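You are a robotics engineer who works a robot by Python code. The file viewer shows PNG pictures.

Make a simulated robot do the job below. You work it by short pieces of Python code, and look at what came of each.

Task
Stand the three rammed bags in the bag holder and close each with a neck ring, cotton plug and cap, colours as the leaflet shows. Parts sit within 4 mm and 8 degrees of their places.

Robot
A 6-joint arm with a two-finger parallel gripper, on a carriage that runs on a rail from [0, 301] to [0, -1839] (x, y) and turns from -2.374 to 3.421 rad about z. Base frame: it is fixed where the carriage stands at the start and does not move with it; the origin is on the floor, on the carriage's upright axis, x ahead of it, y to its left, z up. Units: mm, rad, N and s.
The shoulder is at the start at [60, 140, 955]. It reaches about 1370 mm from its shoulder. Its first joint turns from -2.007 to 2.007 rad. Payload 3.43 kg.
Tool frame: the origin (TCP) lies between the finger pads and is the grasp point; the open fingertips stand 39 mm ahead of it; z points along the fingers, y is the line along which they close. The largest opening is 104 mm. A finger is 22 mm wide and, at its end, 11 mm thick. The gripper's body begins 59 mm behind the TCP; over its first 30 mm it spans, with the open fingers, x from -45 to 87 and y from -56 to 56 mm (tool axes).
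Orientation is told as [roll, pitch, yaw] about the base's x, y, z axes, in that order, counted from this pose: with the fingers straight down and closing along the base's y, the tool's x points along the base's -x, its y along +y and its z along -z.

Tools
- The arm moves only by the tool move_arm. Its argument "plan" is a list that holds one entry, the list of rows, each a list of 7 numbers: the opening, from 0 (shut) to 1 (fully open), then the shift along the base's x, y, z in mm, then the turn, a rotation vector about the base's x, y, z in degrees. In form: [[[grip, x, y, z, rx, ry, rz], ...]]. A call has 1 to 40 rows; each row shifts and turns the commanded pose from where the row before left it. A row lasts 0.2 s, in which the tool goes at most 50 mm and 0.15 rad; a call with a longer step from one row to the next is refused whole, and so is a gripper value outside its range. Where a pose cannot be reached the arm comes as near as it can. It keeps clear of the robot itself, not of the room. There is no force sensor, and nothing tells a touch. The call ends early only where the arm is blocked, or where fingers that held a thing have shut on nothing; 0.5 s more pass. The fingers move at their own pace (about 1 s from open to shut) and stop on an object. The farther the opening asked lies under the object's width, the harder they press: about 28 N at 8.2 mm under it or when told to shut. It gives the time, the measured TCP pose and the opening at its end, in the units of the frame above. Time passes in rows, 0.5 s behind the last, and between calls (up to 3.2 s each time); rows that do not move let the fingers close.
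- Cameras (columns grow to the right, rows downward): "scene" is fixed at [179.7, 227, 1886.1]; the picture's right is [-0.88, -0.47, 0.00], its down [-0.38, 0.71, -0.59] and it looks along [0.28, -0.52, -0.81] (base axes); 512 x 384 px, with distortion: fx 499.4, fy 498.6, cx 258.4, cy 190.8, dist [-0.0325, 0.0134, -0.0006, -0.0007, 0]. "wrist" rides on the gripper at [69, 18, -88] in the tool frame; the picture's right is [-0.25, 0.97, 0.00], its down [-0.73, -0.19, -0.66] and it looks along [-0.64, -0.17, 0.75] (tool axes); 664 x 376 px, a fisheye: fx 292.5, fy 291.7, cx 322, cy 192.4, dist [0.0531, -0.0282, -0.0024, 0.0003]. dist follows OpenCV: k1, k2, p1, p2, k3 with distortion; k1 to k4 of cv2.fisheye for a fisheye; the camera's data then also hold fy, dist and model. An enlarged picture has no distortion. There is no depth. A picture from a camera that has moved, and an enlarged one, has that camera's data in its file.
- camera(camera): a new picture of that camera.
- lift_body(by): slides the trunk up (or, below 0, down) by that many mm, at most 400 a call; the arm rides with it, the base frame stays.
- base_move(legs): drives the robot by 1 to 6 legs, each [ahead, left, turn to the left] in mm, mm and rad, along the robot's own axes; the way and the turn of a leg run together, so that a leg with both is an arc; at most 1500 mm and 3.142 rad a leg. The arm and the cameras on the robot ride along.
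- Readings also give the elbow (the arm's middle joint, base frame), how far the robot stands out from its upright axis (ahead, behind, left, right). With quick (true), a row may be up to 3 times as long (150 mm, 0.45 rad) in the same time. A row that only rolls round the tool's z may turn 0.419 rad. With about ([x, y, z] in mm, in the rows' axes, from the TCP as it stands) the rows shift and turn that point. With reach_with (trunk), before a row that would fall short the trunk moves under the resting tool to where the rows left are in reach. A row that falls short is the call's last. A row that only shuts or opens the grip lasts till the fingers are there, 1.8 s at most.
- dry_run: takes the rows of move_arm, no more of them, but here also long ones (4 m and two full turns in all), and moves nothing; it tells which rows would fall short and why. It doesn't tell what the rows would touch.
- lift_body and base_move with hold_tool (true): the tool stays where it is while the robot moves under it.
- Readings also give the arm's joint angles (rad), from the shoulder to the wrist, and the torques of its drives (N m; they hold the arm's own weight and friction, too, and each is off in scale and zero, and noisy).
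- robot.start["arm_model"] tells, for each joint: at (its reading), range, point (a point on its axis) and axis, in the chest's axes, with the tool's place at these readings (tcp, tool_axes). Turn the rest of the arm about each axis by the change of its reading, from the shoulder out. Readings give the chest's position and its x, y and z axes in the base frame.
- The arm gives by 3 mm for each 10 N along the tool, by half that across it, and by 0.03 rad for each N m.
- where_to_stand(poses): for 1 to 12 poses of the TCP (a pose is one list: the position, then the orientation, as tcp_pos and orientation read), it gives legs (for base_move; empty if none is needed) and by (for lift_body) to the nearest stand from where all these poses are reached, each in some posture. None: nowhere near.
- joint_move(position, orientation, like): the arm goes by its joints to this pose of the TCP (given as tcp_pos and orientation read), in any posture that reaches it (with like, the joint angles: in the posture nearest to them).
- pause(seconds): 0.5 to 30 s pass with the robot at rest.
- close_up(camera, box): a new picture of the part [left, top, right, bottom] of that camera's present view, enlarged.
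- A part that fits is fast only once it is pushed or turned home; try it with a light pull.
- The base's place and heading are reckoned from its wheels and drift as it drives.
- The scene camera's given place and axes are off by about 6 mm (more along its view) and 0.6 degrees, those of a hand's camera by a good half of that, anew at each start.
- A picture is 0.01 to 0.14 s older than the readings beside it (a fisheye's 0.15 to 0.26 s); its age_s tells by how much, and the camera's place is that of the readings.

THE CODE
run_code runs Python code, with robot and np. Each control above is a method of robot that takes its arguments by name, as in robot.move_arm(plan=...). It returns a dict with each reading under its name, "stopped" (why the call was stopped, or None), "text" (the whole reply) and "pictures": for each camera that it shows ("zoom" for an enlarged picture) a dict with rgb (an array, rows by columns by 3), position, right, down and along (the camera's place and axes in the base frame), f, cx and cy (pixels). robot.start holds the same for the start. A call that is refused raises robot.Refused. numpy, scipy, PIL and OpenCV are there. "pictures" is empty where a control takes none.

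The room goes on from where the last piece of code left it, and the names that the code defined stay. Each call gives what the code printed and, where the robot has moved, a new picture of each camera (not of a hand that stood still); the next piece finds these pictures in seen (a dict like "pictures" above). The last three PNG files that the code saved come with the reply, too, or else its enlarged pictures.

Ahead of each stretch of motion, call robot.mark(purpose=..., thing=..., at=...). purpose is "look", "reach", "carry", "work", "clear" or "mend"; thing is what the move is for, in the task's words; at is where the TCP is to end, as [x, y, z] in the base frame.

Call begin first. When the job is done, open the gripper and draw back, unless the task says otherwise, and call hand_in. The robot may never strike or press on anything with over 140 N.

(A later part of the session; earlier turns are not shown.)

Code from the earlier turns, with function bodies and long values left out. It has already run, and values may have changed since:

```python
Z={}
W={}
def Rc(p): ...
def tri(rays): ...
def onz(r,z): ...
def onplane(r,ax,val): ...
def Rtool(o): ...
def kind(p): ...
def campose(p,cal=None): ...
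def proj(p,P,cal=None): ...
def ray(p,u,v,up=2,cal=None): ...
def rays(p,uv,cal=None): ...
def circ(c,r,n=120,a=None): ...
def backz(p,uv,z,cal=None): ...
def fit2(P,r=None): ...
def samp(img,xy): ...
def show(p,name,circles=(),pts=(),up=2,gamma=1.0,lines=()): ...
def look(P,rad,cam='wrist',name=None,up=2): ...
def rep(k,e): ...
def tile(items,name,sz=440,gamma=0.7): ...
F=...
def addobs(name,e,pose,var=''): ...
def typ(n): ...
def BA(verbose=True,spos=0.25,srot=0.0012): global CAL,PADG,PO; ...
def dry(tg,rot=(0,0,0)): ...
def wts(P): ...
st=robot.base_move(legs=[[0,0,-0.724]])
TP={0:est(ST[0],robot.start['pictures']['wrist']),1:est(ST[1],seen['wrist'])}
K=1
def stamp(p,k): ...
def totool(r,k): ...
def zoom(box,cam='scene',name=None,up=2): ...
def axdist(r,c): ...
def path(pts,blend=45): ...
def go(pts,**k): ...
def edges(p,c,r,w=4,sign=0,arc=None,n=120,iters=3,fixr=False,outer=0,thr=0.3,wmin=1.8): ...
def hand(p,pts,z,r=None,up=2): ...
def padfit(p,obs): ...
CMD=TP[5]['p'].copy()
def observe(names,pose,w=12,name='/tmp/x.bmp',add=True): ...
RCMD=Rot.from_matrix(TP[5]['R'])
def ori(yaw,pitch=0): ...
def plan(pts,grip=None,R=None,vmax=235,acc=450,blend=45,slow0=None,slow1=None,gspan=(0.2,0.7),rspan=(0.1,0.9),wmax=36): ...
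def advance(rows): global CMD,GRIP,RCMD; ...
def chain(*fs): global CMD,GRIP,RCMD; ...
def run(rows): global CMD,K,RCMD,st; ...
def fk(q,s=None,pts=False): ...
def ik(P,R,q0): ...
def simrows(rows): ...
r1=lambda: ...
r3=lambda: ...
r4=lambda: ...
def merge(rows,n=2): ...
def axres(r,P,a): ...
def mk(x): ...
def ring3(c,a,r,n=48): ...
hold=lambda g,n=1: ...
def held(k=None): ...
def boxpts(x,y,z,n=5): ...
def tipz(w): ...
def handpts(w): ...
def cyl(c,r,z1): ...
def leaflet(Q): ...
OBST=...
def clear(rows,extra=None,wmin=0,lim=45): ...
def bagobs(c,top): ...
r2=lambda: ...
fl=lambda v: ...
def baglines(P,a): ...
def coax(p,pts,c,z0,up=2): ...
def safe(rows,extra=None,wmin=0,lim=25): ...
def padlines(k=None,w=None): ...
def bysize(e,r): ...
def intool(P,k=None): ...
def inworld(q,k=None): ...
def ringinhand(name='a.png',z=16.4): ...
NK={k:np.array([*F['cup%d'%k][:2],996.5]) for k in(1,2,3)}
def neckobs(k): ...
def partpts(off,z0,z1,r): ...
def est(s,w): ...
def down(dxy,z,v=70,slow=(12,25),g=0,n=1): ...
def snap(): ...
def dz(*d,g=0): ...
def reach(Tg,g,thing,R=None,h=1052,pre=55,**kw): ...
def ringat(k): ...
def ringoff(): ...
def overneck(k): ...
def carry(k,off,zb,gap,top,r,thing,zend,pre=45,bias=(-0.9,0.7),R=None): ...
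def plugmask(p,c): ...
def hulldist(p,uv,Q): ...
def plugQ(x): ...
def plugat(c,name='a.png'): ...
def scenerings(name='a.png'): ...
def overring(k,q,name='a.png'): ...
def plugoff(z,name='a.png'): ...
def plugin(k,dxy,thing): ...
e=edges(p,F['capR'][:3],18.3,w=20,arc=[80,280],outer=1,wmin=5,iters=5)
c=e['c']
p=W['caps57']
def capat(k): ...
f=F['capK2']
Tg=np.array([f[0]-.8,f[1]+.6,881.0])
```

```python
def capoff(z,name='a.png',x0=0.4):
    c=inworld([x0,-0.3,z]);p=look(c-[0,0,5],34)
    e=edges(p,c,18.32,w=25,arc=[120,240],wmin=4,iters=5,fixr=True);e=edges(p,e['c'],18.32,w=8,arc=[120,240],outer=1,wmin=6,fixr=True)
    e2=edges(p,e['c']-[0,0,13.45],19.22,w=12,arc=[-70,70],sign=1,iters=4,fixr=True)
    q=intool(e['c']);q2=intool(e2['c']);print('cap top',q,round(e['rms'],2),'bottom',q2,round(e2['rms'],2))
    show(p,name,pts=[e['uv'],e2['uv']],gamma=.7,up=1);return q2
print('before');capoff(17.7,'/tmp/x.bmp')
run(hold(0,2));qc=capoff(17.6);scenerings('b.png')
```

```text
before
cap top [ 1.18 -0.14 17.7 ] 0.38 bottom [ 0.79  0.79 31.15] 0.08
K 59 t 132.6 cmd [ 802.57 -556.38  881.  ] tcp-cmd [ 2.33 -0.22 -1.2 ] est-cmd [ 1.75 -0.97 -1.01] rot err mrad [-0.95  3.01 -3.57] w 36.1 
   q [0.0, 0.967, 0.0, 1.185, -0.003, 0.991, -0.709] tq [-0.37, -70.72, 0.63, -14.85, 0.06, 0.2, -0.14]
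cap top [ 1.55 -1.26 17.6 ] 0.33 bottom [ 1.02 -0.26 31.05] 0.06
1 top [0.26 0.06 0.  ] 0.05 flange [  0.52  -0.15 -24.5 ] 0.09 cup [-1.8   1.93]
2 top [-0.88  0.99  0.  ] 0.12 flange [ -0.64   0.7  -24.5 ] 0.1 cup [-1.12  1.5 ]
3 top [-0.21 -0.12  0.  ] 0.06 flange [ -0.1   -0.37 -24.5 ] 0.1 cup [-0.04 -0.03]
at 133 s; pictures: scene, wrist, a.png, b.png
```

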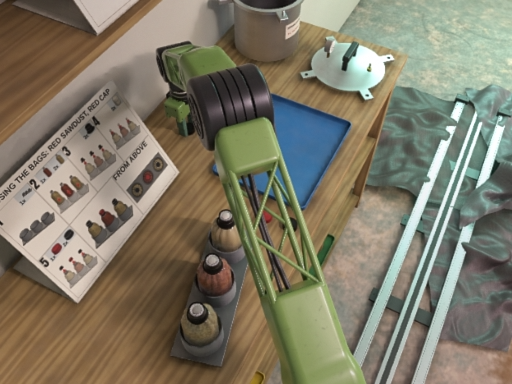

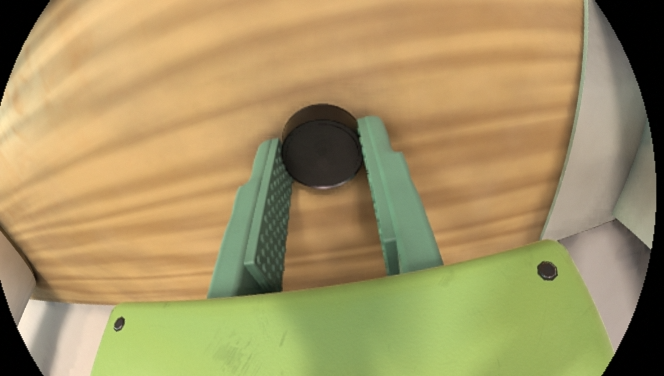

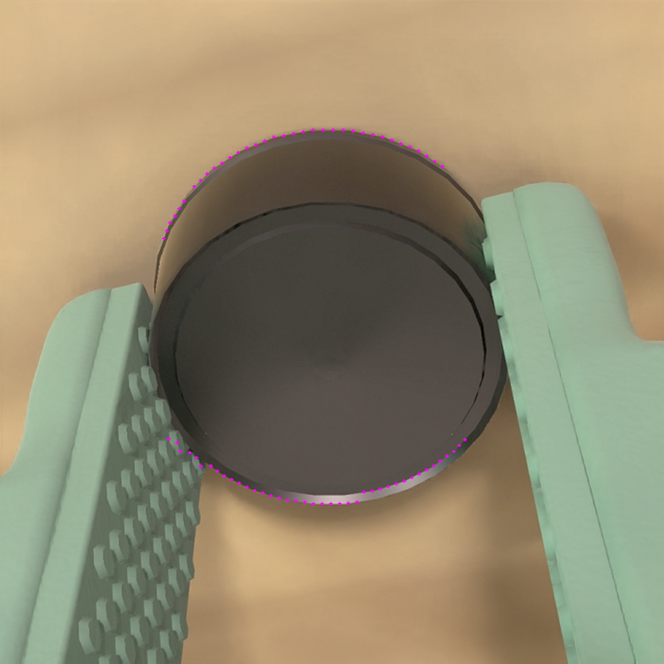

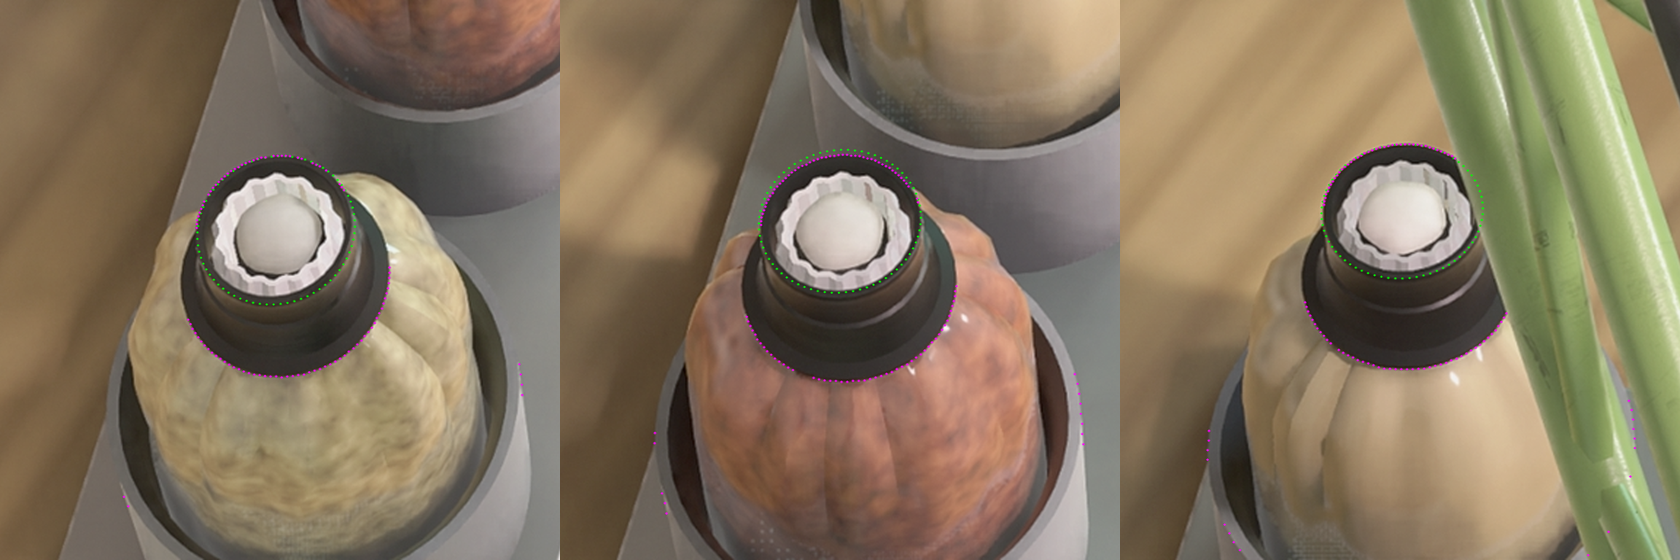

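```python
del OBST['capK2'];qc=np.array([0.85,-0.3,31.1])
rows=carry(1,qc[:2],31.1,8,998,19.3,'first black cap',1017.5,bias=(-1.2,0.3))
```

```text
22 rows; clearances {('finger', 'table'): (7.2, 0), ('held', 'table'): (3.1, 0), ('held', 'bag1'): (7.0, 20), ('held', 'ring1'): (7.5, 20), ('finger', 'bag1'): (11.6, 21), ('finger', 'ring1'): (11.6, 20)}
at 133 s; pictures: scene, wrist
```

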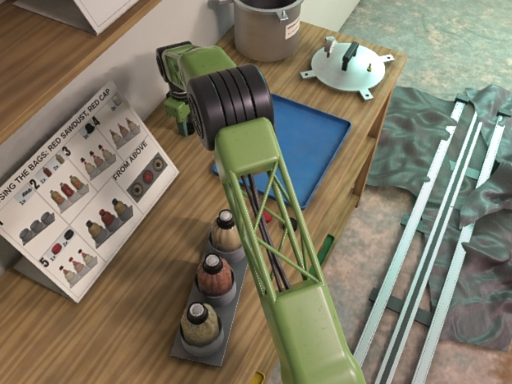

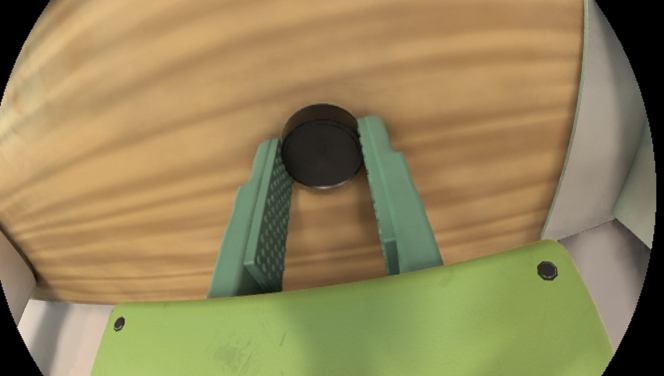

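```python
def overcap(k,q,name='a.png'):
    c=np.array([*NK[k][:2],998.0]);p=look(c+[0,0,3],40)
    e=edges(p,c-[0,0,24.5],21.45,w=16,arc=[-95,85],sign=1,iters=5);rep('flange',e);b=bysize(e,21.43);h=inworld(q)
    print('flange by z',e['c'],'by size',b,'| cap bottom',h,'| ring-cap',(e['c']+b)[:2]/2-h[:2])
    cc=e['c']+[0,0,24.5]
    show(p,name,circles=[(cc,15.8),(h,19.22),(h+[0,0,13.45],18.32)],pts=[e['uv']],gamma=.7)
    Z['x']=look(c+[0,0,3],40,'scene');show(Z['x'],'b.png',circles=[(e['c'],21.45),(h,19.22)],gamma=.7);return cc
run(rows);cc=overcap(1,qc)
```

```text
K 60 t 137.3 cmd [ 451.85  -58.3  1037.1 ] tcp-cmd [ 1.35  0.4  -0.4 ] est-cmd [ 1.93 -0.08 -1.49] rot err mrad [-0.71  3.91 -3.33] w 36.1 
   q [-0.344, 0.18, 0.0, 2.44, -0.005, 0.525, -0.363] tq [-0.45, -25.26, 0.59, -10.15, -0.07, 0.3, -0.06]
flange [452.63 -58.87 973.5 ] r 21.47 rms 0.06 n 60
flange by z [452.63 -58.87 973.5 ] by size [452.5  -58.84 973.79] | cap bottom [ 452.81  -58.7  1004.52] | ring-cap [-0.25 -0.15]
at 137 s; pictures: scene, wrist, a.png, b.png
```

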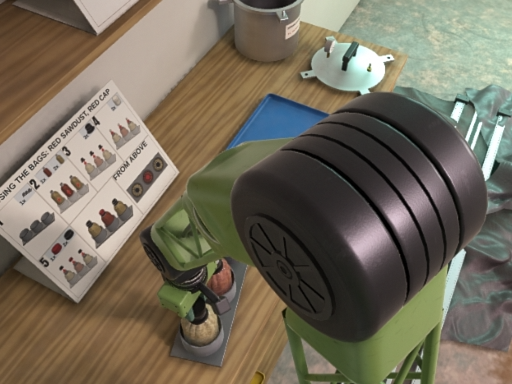

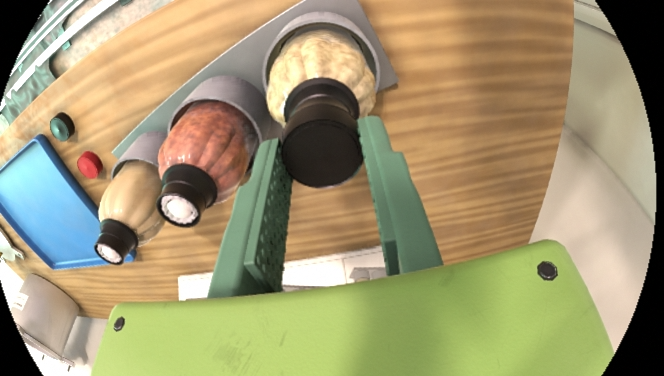

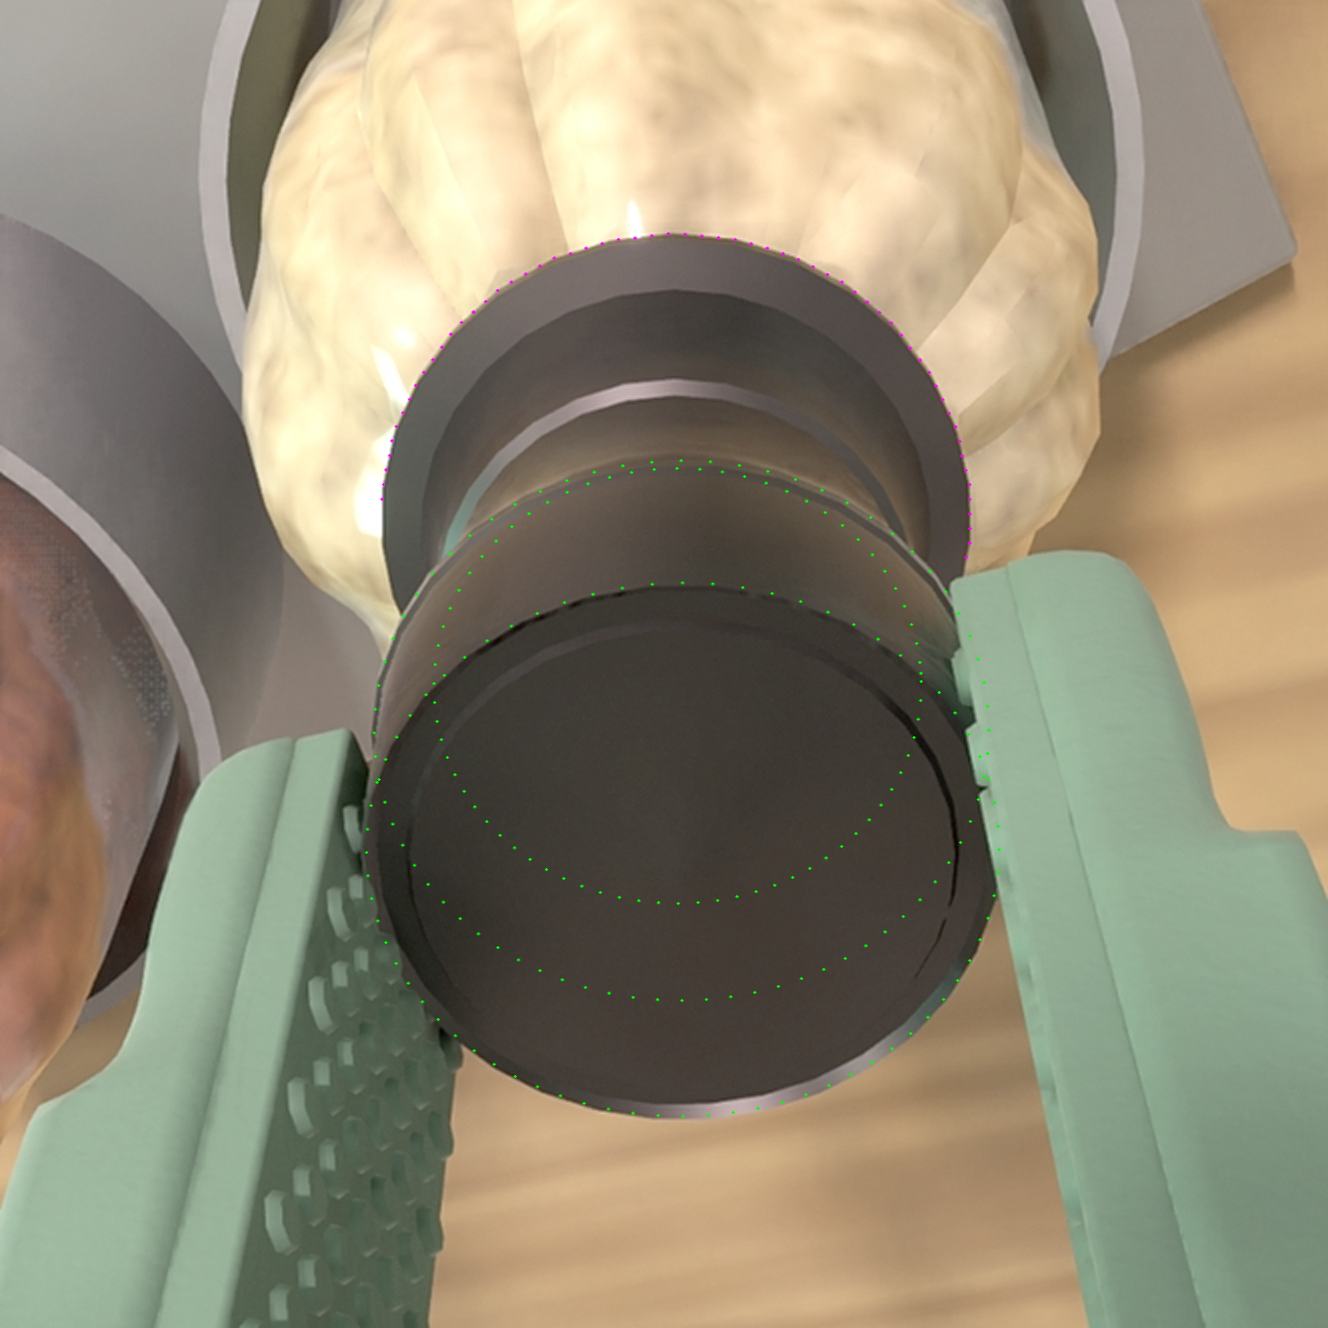

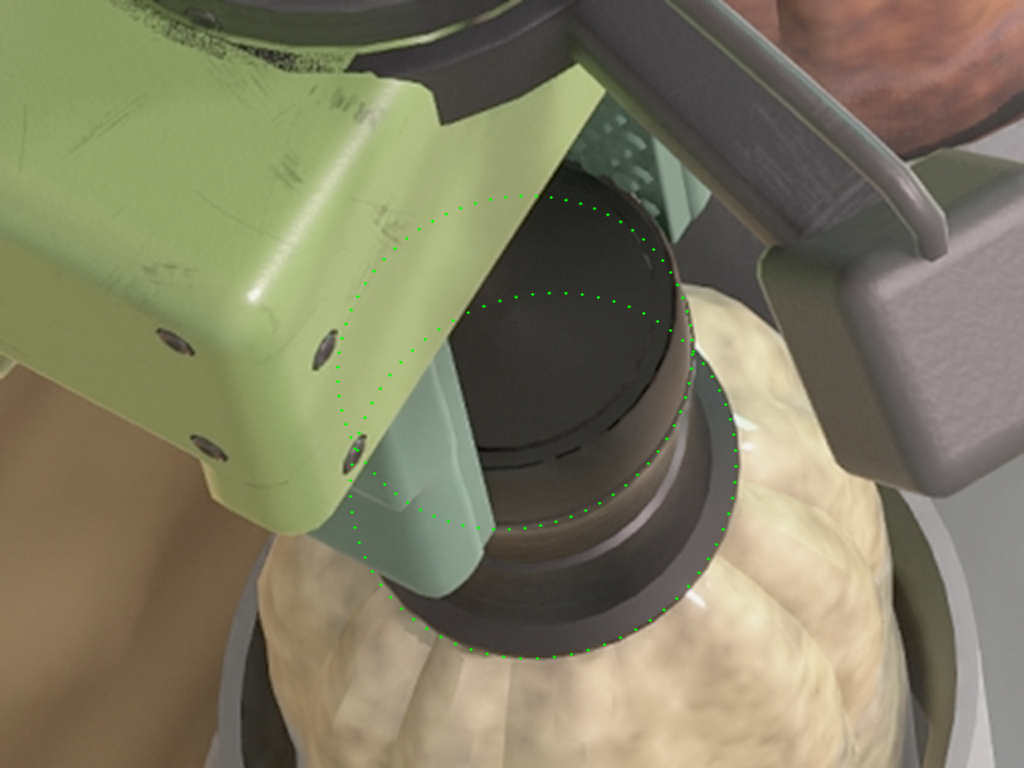

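```python
run(down([0.1,0],1011,v=35,slow=(20,22)));s1=snap();cc=overcap(1,qc)
```

```text
K 61 t 138.9 cmd [ 451.95  -58.3  1011.  ] tcp-cmd [1.15 0.4  8.6 ] est-cmd [1.39 0.01 7.52] rot err mrad [-4.73 -0.42 -1.26] w 35.7 
   q [-0.344, 0.206, 0.0, 2.463, -0.009, 0.471, -0.361] tq [-0.77, -15.57, 0.94, 0.35, 0.08, 1.2, 0.02]
flange [452.36 -58.73 973.5 ] r 21.39 rms 0.05 n 51
flange by z [452.36 -58.73 973.5 ] by size [452.51 -58.76 973.22] | cap bottom [452.5  -58.74 987.42] | ring-cap [-0.07 -0.01]
at 139 s; pictures: scene, wrist, a.png, b.png
```

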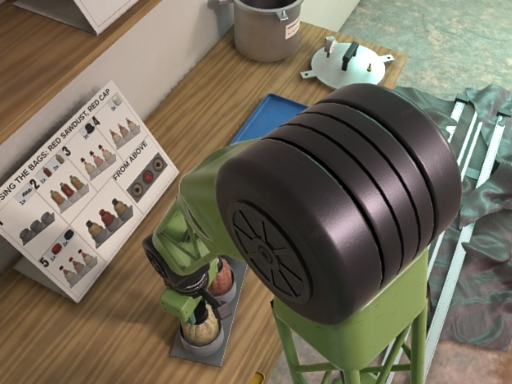

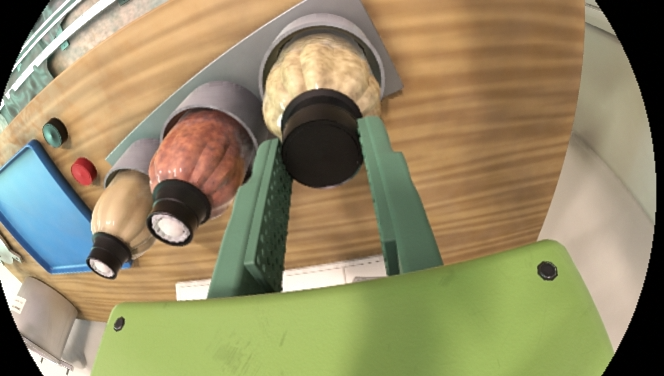

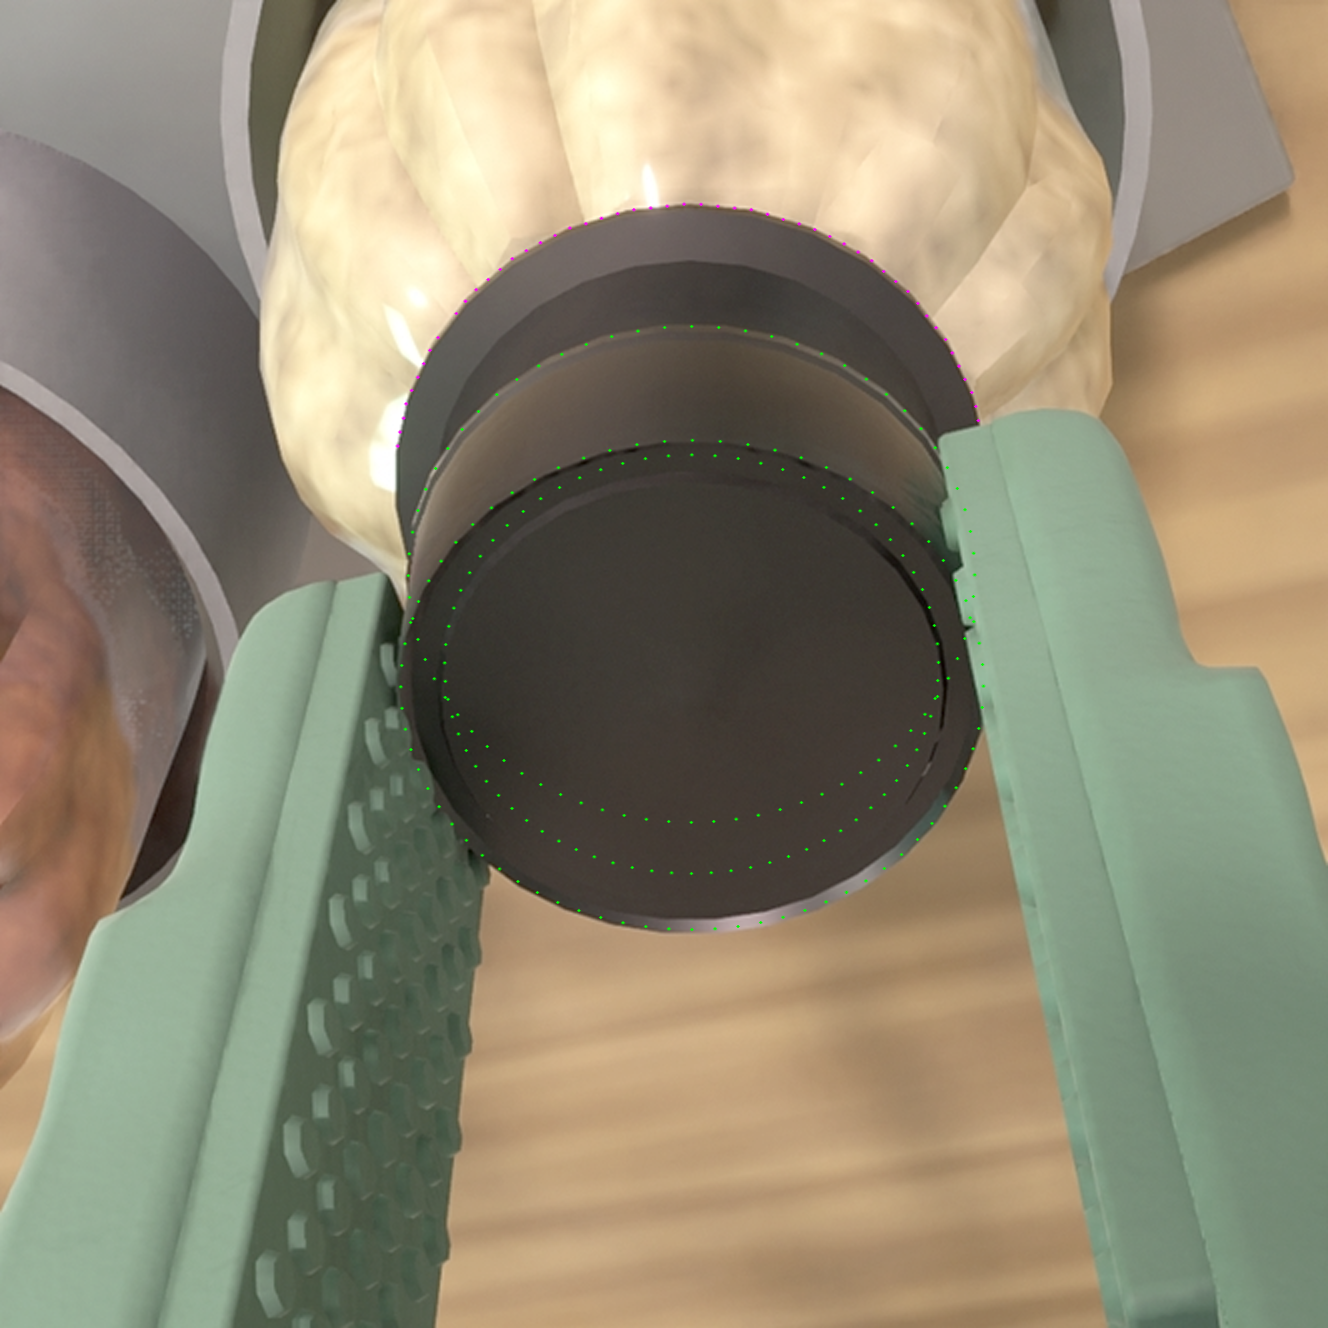

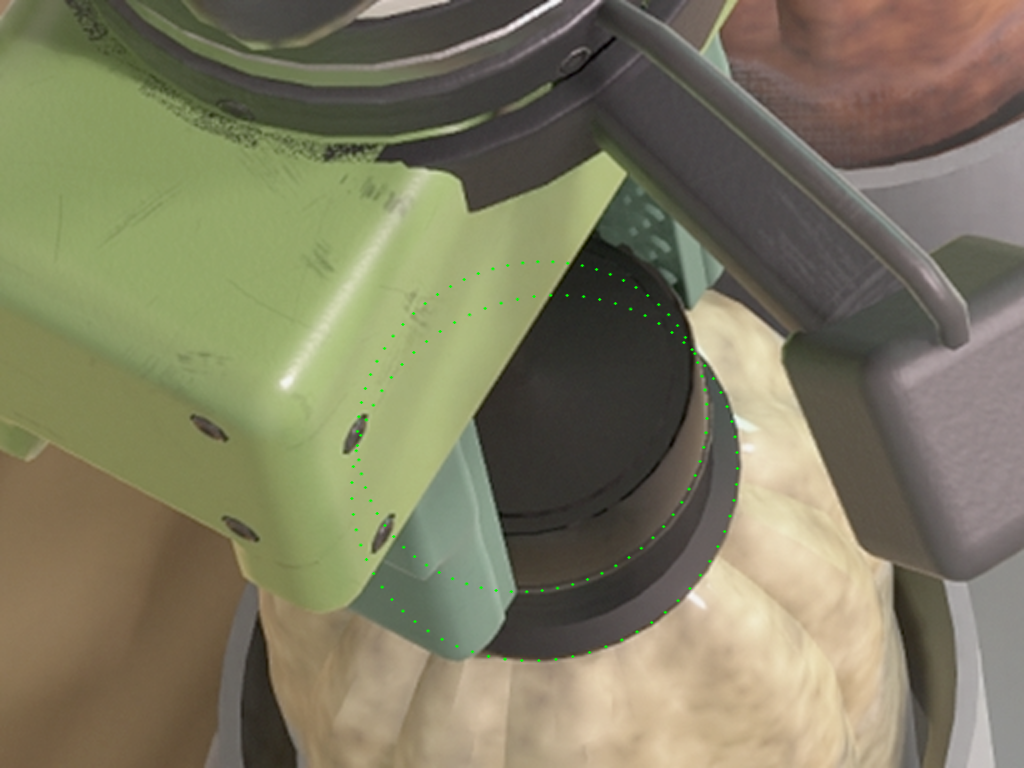

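```python
def flangetool(k):
    c=np.array([*NK[k][:2],TP[K]['p'][2]-45.2]);p=look(c+[0,0,20],40);e=edges(p,c,21.45,w=14,arc=[-80,70],sign=1,iters=5,fixr=True);print('flange in tool',intool(e['c']),'tcp z',TP[K]['p'][2].round(2))
flangetool(1)
run(dz(3.5,3.5,2.5,1.5,0));s2=snap();flangetool(1)
tile([(s1,[],[]),(s2,[],[])],'a.png',sz=560,gamma=.7)
```

```text
flange in tool [ 0.89 -0.28 45.2 ] tcp z 1018.52
K 62 t 140.0 cmd [ 451.95  -58.3  1022.  ] tcp-cmd [ 0.75 -0.5  -0.4 ] est-cmd [ 0.85 -0.85 -1.41] rot err mrad [-1.45  4.11 -4.2 ] w 35.7 
   q [-0.342, 0.202, 0.0, 2.459, -0.005, 0.483, -0.363] tq [-0.96, -27.12, 0.64, -9.78, -0.03, 0.16, -0.07]
flange in tool [ 0.82 -0.24 45.2 ] tcp z 1020.59
at 140 s; pictures: scene, wrist, a.png
```

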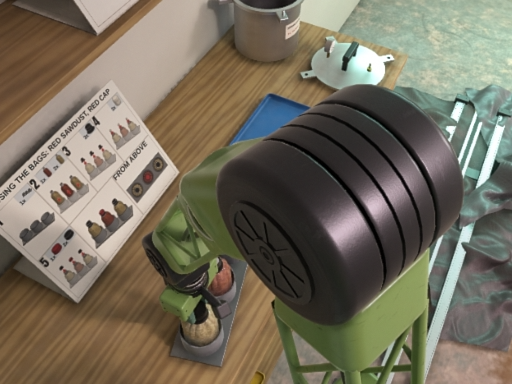

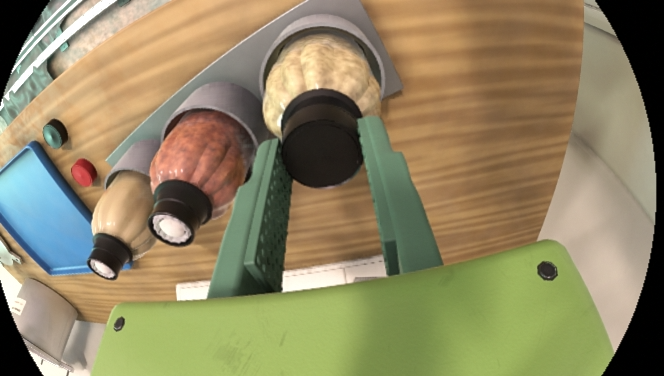

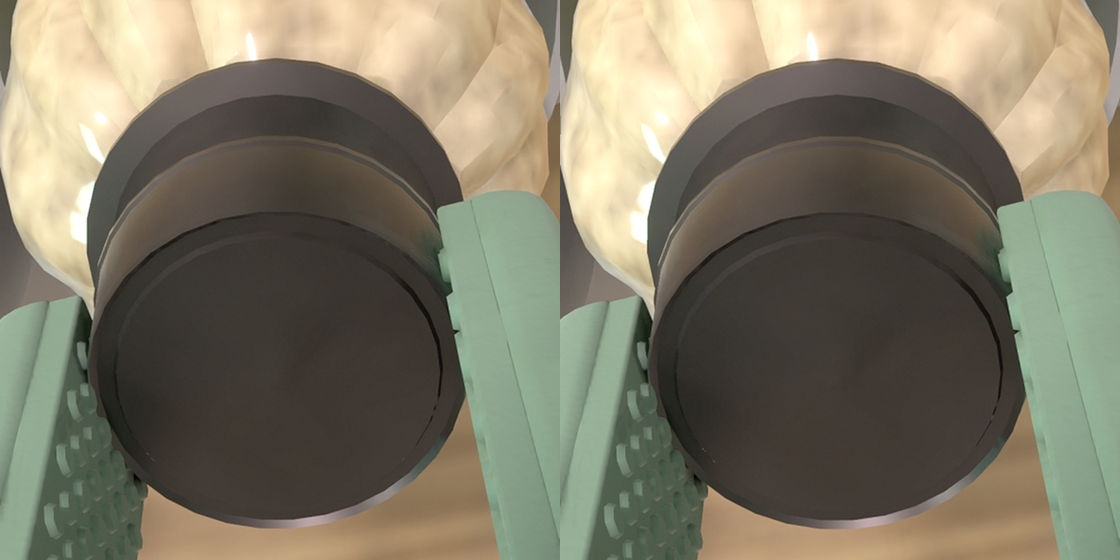

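```python
robot.mark(purpose='clear',thing='first black cap',at=fl([CMD[0],CMD[1],1052]))
run(dz(-3.6)+hold(50/104));assert st['gripper_width']>46
OBST['ring1']=cyl(NK[1],21.5,1002.5)
f=F['capR'];Tg=np.array([f[0]-.8,f[1]+.6,881.0])
rows=reach(Tg,50/104,'red cap',h=1052,pre=90)
```

```text
K 63 t 140.7 cmd [ 451.95  -58.3  1018.4 ] tcp-cmd [ 0.75 -0.1  -0.7 ] est-cmd [ 0.7  -0.59 -1.55] rot err mrad [-0.84  5.03 -3.17] w 50.1 
   q [-0.342, 0.208, 0.0, 2.463, -0.005, 0.475, -0.365] tq [-0.63, -26.34, 1.05, -9.15, 0.0, 0.17, -0.06]
16 rows; clearances {('finger', 'bag1'): (10.2, 0), ('finger', 'ring1'): (2.9, 0), ('finger', 'ring3'): (20.1, 8), ('finger', 'bag3'): (24.2, 8), ('finger', 'capR'): (5.5, 15), ('finger', 'tray'): (21.1, 15), ('finger', 'table'): (2.6, 14)}
at 141 s; pictures: scene, wrist
```

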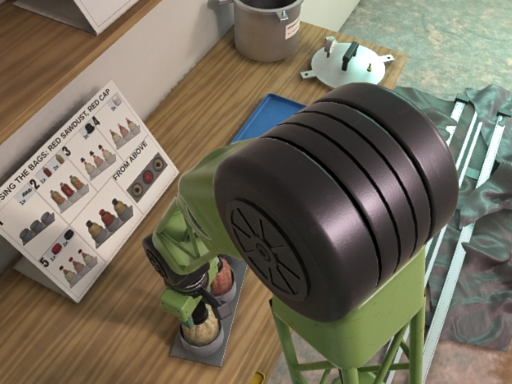

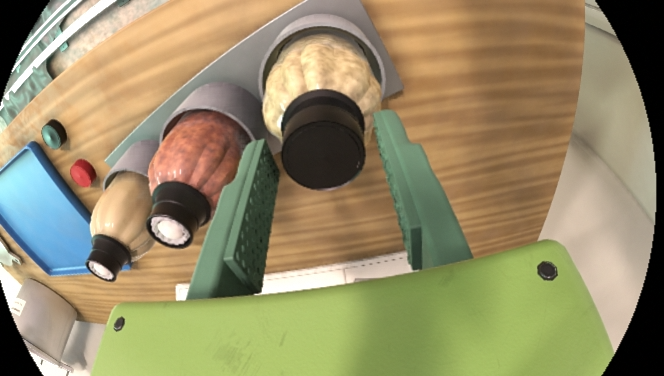

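```python
run(rows);q=capat('capR')
```

```text
K 64 t 144.1 cmd [ 475.16 -393.92  881.  ] tcp-cmd [ 0.94 -0.78 -0.8 ] est-cmd [ 0.74 -0.54 -1.23] rot err mrad [-0.23  4.56 -3.  ] w 50.1 
   q [0.14, 0.602, 0.0, 2.128, -0.009, 0.414, -0.843] tq [-0.13, -49.16, 0.31, -8.31, 0.0, 0.14, -0.12]
capR [ 476.02 -395.42  862.1 ] r 18.37 rms 0.04 n 52
in tool [-0.2  -0.95 17.67] by size [-0.01 -0.9  17.38]
at 144 s; pictures: scene, wrist, a.png
```

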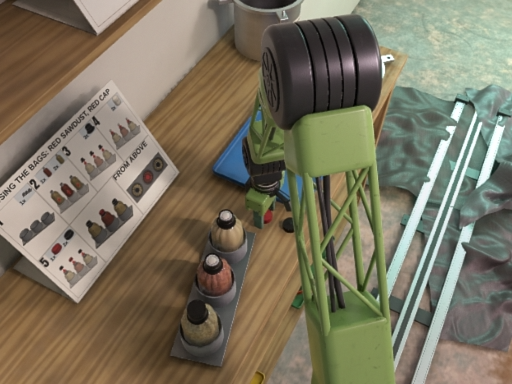

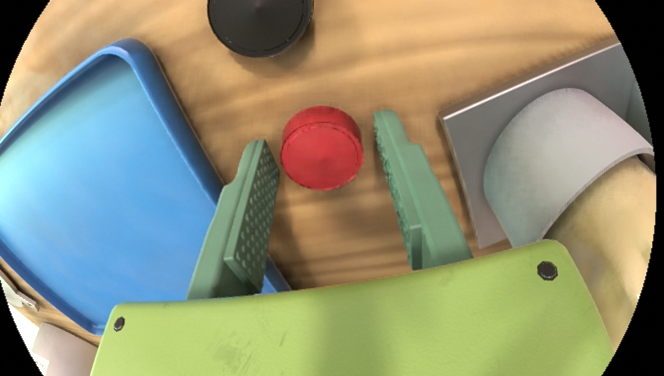

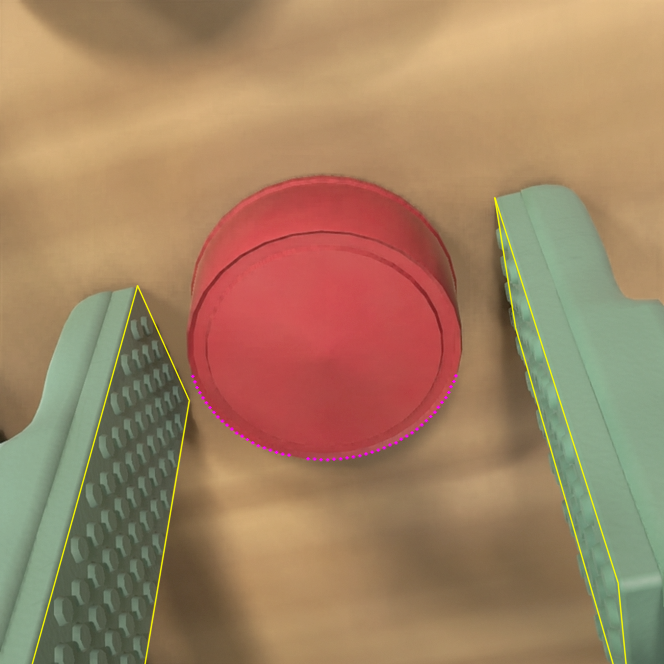

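```python
run(hold(0,2));qc=capoff(17.3,x0=0);del OBST['capR']
def carrycap(k,qc,pts,blend,thing,bias=(-1.2,0.3)):
    d=RCMD.apply([*qc[:2],0]);T=np.array([NK[k][0]-d[0]+bias[0],NK[k][1]-d[1]+bias[1],998+8+qc[2]])
    rows=plan(pts(T)+[T],blend=blend,acc=350,vmax=215,slow0=(6,50),slow1=(9,28))+hold(0)
    safe(rows,partpts(qc[:2],qc[2]-14,qc[2],19.3),st['gripper_width']);robot.mark(purpose='carry',thing=thing,at=fl([T[0],T[1],1018]));return rows
rows=carrycap(2,qc,lambda T:[[CMD[0],CMD[1],1060],[T[0],T[1],1059]],[85,30],'red cap')
```

```text
K 65 t 145.1 cmd [ 475.16 -393.92  881.  ] tcp-cmd [ 0.94 -0.78 -0.8 ] est-cmd [ 0.76 -0.54 -1.22] rot err mrad [-0.76  4.57 -3.02] w 35.9 
   q [0.14, 0.602, 0.0, 2.128, -0.009, 0.414, -0.843] tq [-0.17, -48.79, 0.81, -8.33, 0.05, 0.17, -0.07]
cap top [-0.3 -0.4 17.3] 0.05 bottom [ 0.01 -0.22 30.75] 0.06
15 rows; clearances {('finger', 'table'): (7.2, 0), ('held', 'table'): (3.4, 0), ('held', 'bag2'): (7.0, 13), ('held', 'ring2'): (7.5, 13), ('finger', 'bag2'): (11.1, 13), ('finger', 'ring2'): (11.3, 13)}
at 145 s; pictures: scene, wrist, a.png
```

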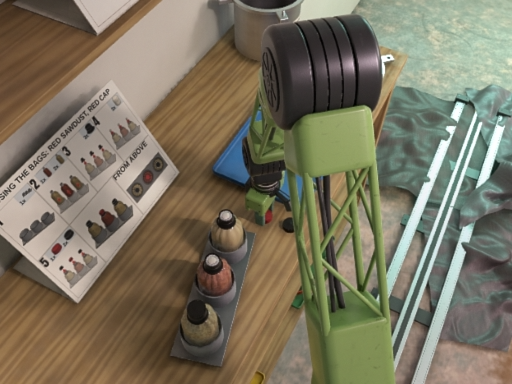

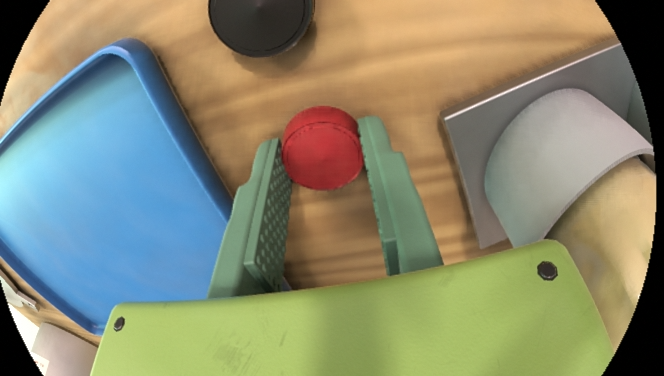

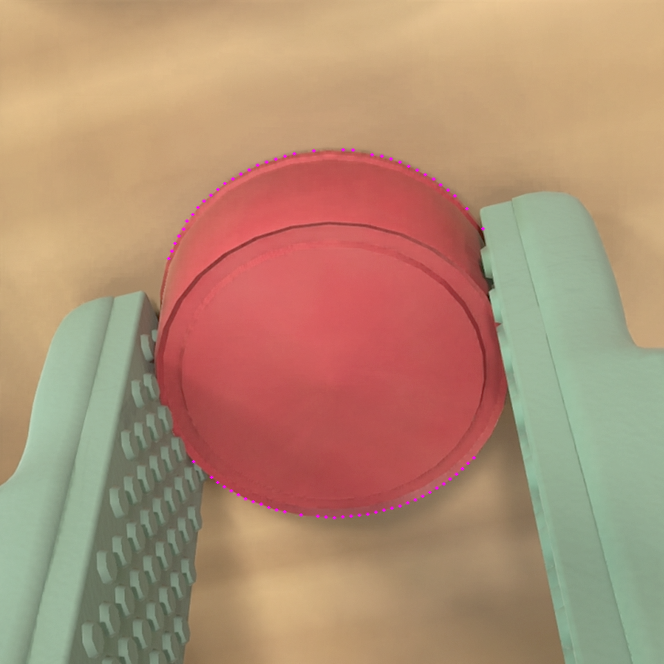

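```python
qc=np.array([-0.25,-0.3,30.8]);run(rows);cc=overcap(2,qc)
```

```text
K 66 t 148.4 cmd [ 479.11 -163.78 1036.75] tcp-cmd [ 0.19 -0.42 -0.85] est-cmd [ 0.02 -0.99 -1.08] rot err mrad [-0.31  5.06 -3.27] w 35.9 
   q [-0.166, 0.255, 0.0, 2.311, -0.005, 0.579, -0.541] tq [-0.69, -30.92, 1.13, -10.42, -0.09, 0.15, -0.11]
flange [ 480.17 -164.08  973.5 ] r 21.39 rms 0.06 n 58
flange by z [ 480.17 -164.08  973.5 ] by size [ 480.31 -164.11  973.21] | cap bottom [ 479.23 -165.08 1004.87] | ring-cap [1.02 0.99]
at 148 s; pictures: scene, wrist, a.png, b.png
```

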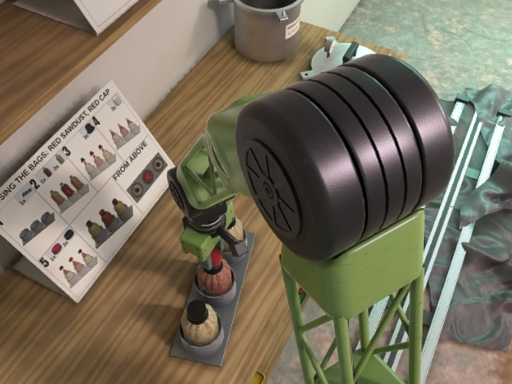

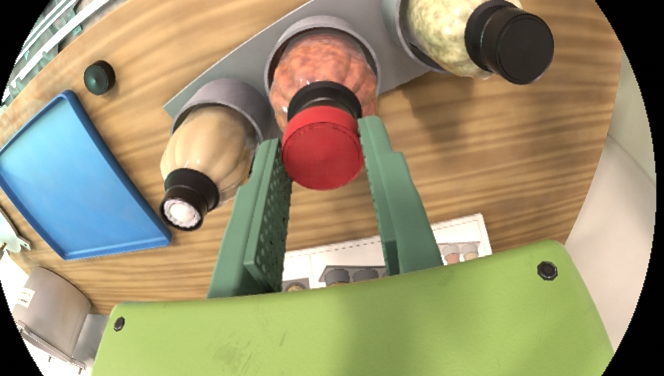

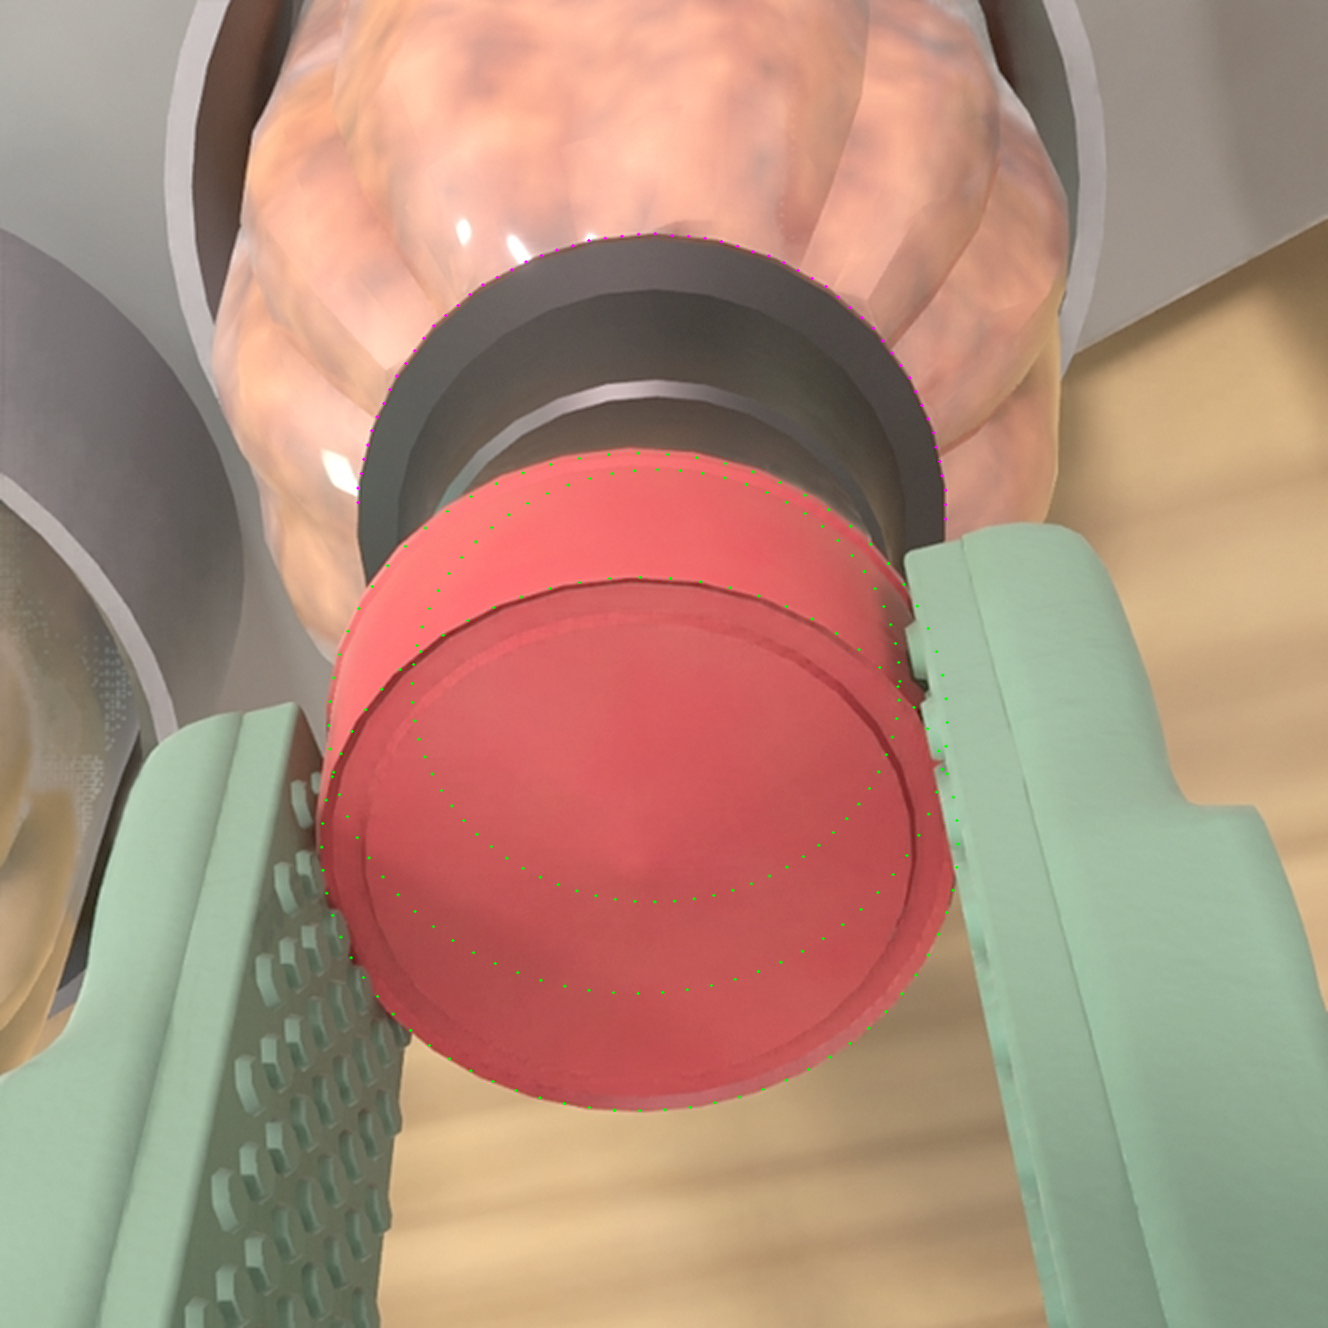

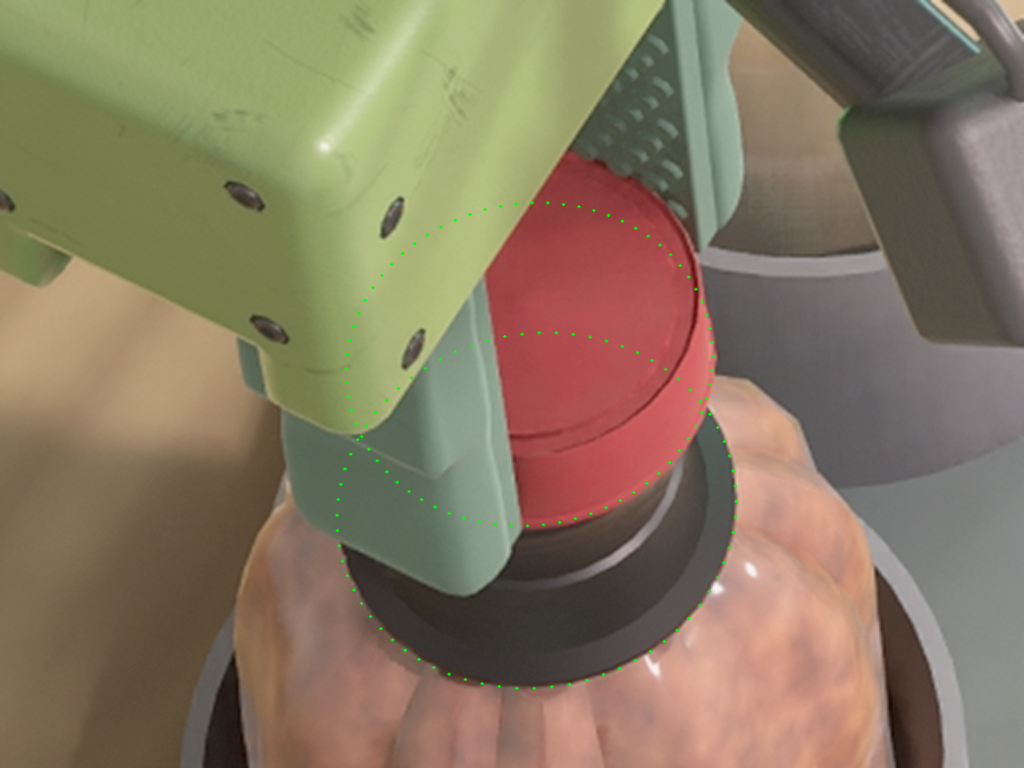

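```python
def capon(k,dxy,zb):
    z0=987.4+zb
    rows=plan([CMD+[dxy[0],dxy[1],-2.5],[CMD[0]+dxy[0],CMD[1]+dxy[1],z0-7.3]],vmax=24,acc=120,blend=1.5,slow0=(4,12))+hold(0)
    run(rows);s1=snap();flangetool(k);tile([(s1,[],[])],'a.png',sz=560,gamma=.8)
    assert TP[K]['p'][2]<z0+1.3,'not home'
    run(dz(3.5,3.5,2.5,1.4,0));s2=snap();flangetool(k)
    tile([(s1,[],[]),(s2,[],[])],'a.png',sz=560,gamma=.8)
capon(2,[1.0,1.0],30.8)
```

```text
K 67 t 150.3 cmd [ 480.11 -162.78 1010.9 ] tcp-cmd [-0.01  0.28  7.5 ] est-cmd [ 0.33 -1.2   6.83] rot err mrad [-2.01  3.88 -6.01] w 35.9 
   q [-0.169, 0.281, 0.0, 2.328, -0.007, 0.534, -0.532] tq [-0.25, -20.42, 0.95, -4.37, 0.08, -0.13, -0.18]
flange in tool [-0.14 -0.3  45.2 ] tcp z 1017.73
K 68 t 151.4 cmd [ 480.11 -162.78 1021.8 ] tcp-cmd [-0.91  0.48  0.4 ] est-cmd [ 0.05  0.25 -0.92] rot err mrad [-0.34  5.24 -3.16] w 35.9 
   q [-0.171, 0.276, 0.0, 2.327, -0.005, 0.543, -0.536] tq [-0.36, -31.98, 0.37, -10.98, -0.02, 0.07, -0.1]
flange in tool [-0.12 -0.31 45.2 ] tcp z 1020.88
at 151 s; pictures: scene, wrist, a.png
```

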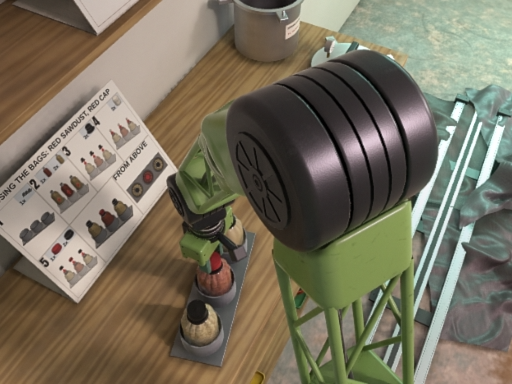

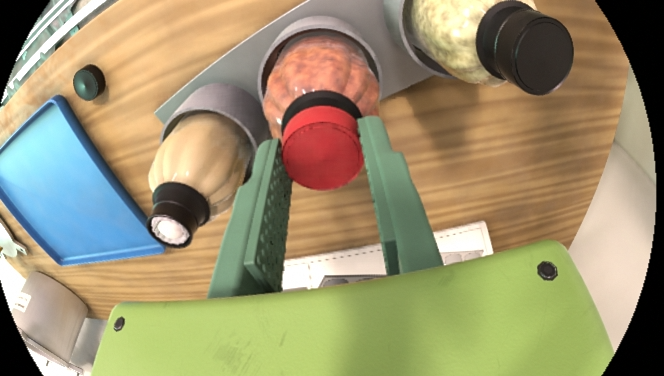

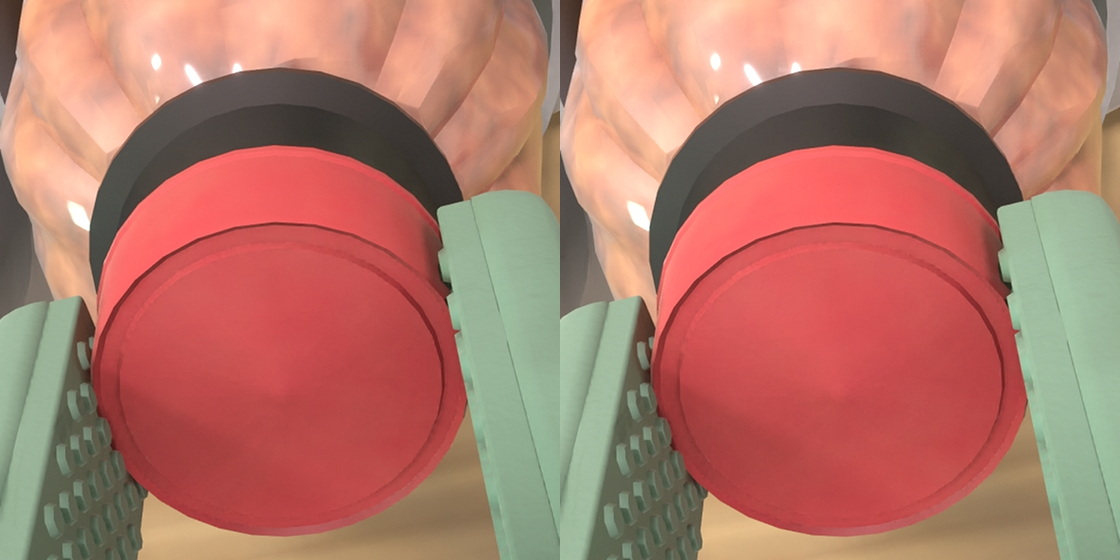

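```python
robot.mark(purpose='clear',thing='red cap',at=fl([CMD[0],CMD[1],1052]))
run([[0.,0.7,-2.0,-0.6,0,0,0],[0.,0,0,-1.4,0,0,0],[0.,0,0,-1.8,0,0,0]]+hold(50/104));assert st['gripper_width']>46
OBST['ring2']=cyl(NK[2],21.5,1002.5)
f=F['capK1'];Tg=np.array([f[0]-.6,f[1]+.2,881.0])
run(reach(Tg,50/104,'second black cap',h=1050,pre=80));q=capat('capK1')
```

```text
K 69 t 152.7 cmd [ 480.81 -164.78 1018.  ] tcp-cmd [ 0.39 -0.02  0.2 ] est-cmd [ 0.58 -0.24 -0.48] rot err mrad [ 0.42  5.48 -1.43] w 49.9 
   q [-0.168, 0.283, 0.0, 2.325, -0.005, 0.538, -0.541] tq [-0.64, -32.24, 0.47, -9.77, -0.05, 0.14, -0.08]
14 rows; clearances {('finger', 'bag2'): (10.6, 0), ('finger', 'ring2'): (1.9, 1), ('finger', 'capK1'): (5.1, 13), ('finger', 'tray'): (15.9, 10), ('finger', 'table'): (2.6, 12)}
K 70 t 155.6 cmd [ 408.14 -399.07  881.  ] tcp-cmd [ 0.86 -1.13 -1.1 ] est-cmd [ 1.37 -0.89 -0.92] rot err mrad [ 1.08  5.42 -2.72] w 49.9 
   q [0.227, 0.574, 0.0, 2.208, -0.01, 0.363, -0.929] tq [-0.72, -47.66, 0.67, -7.4, 0.0, 0.12, -0.04]
capK1 [ 407.76 -398.29  862.1 ] r 18.01 rms 0.04 n 50
in tool [ 1.66  1.65 18.  ] by size [ 0.46  1.38 19.86]
at 156 s; pictures: scene, wrist, a.png
```

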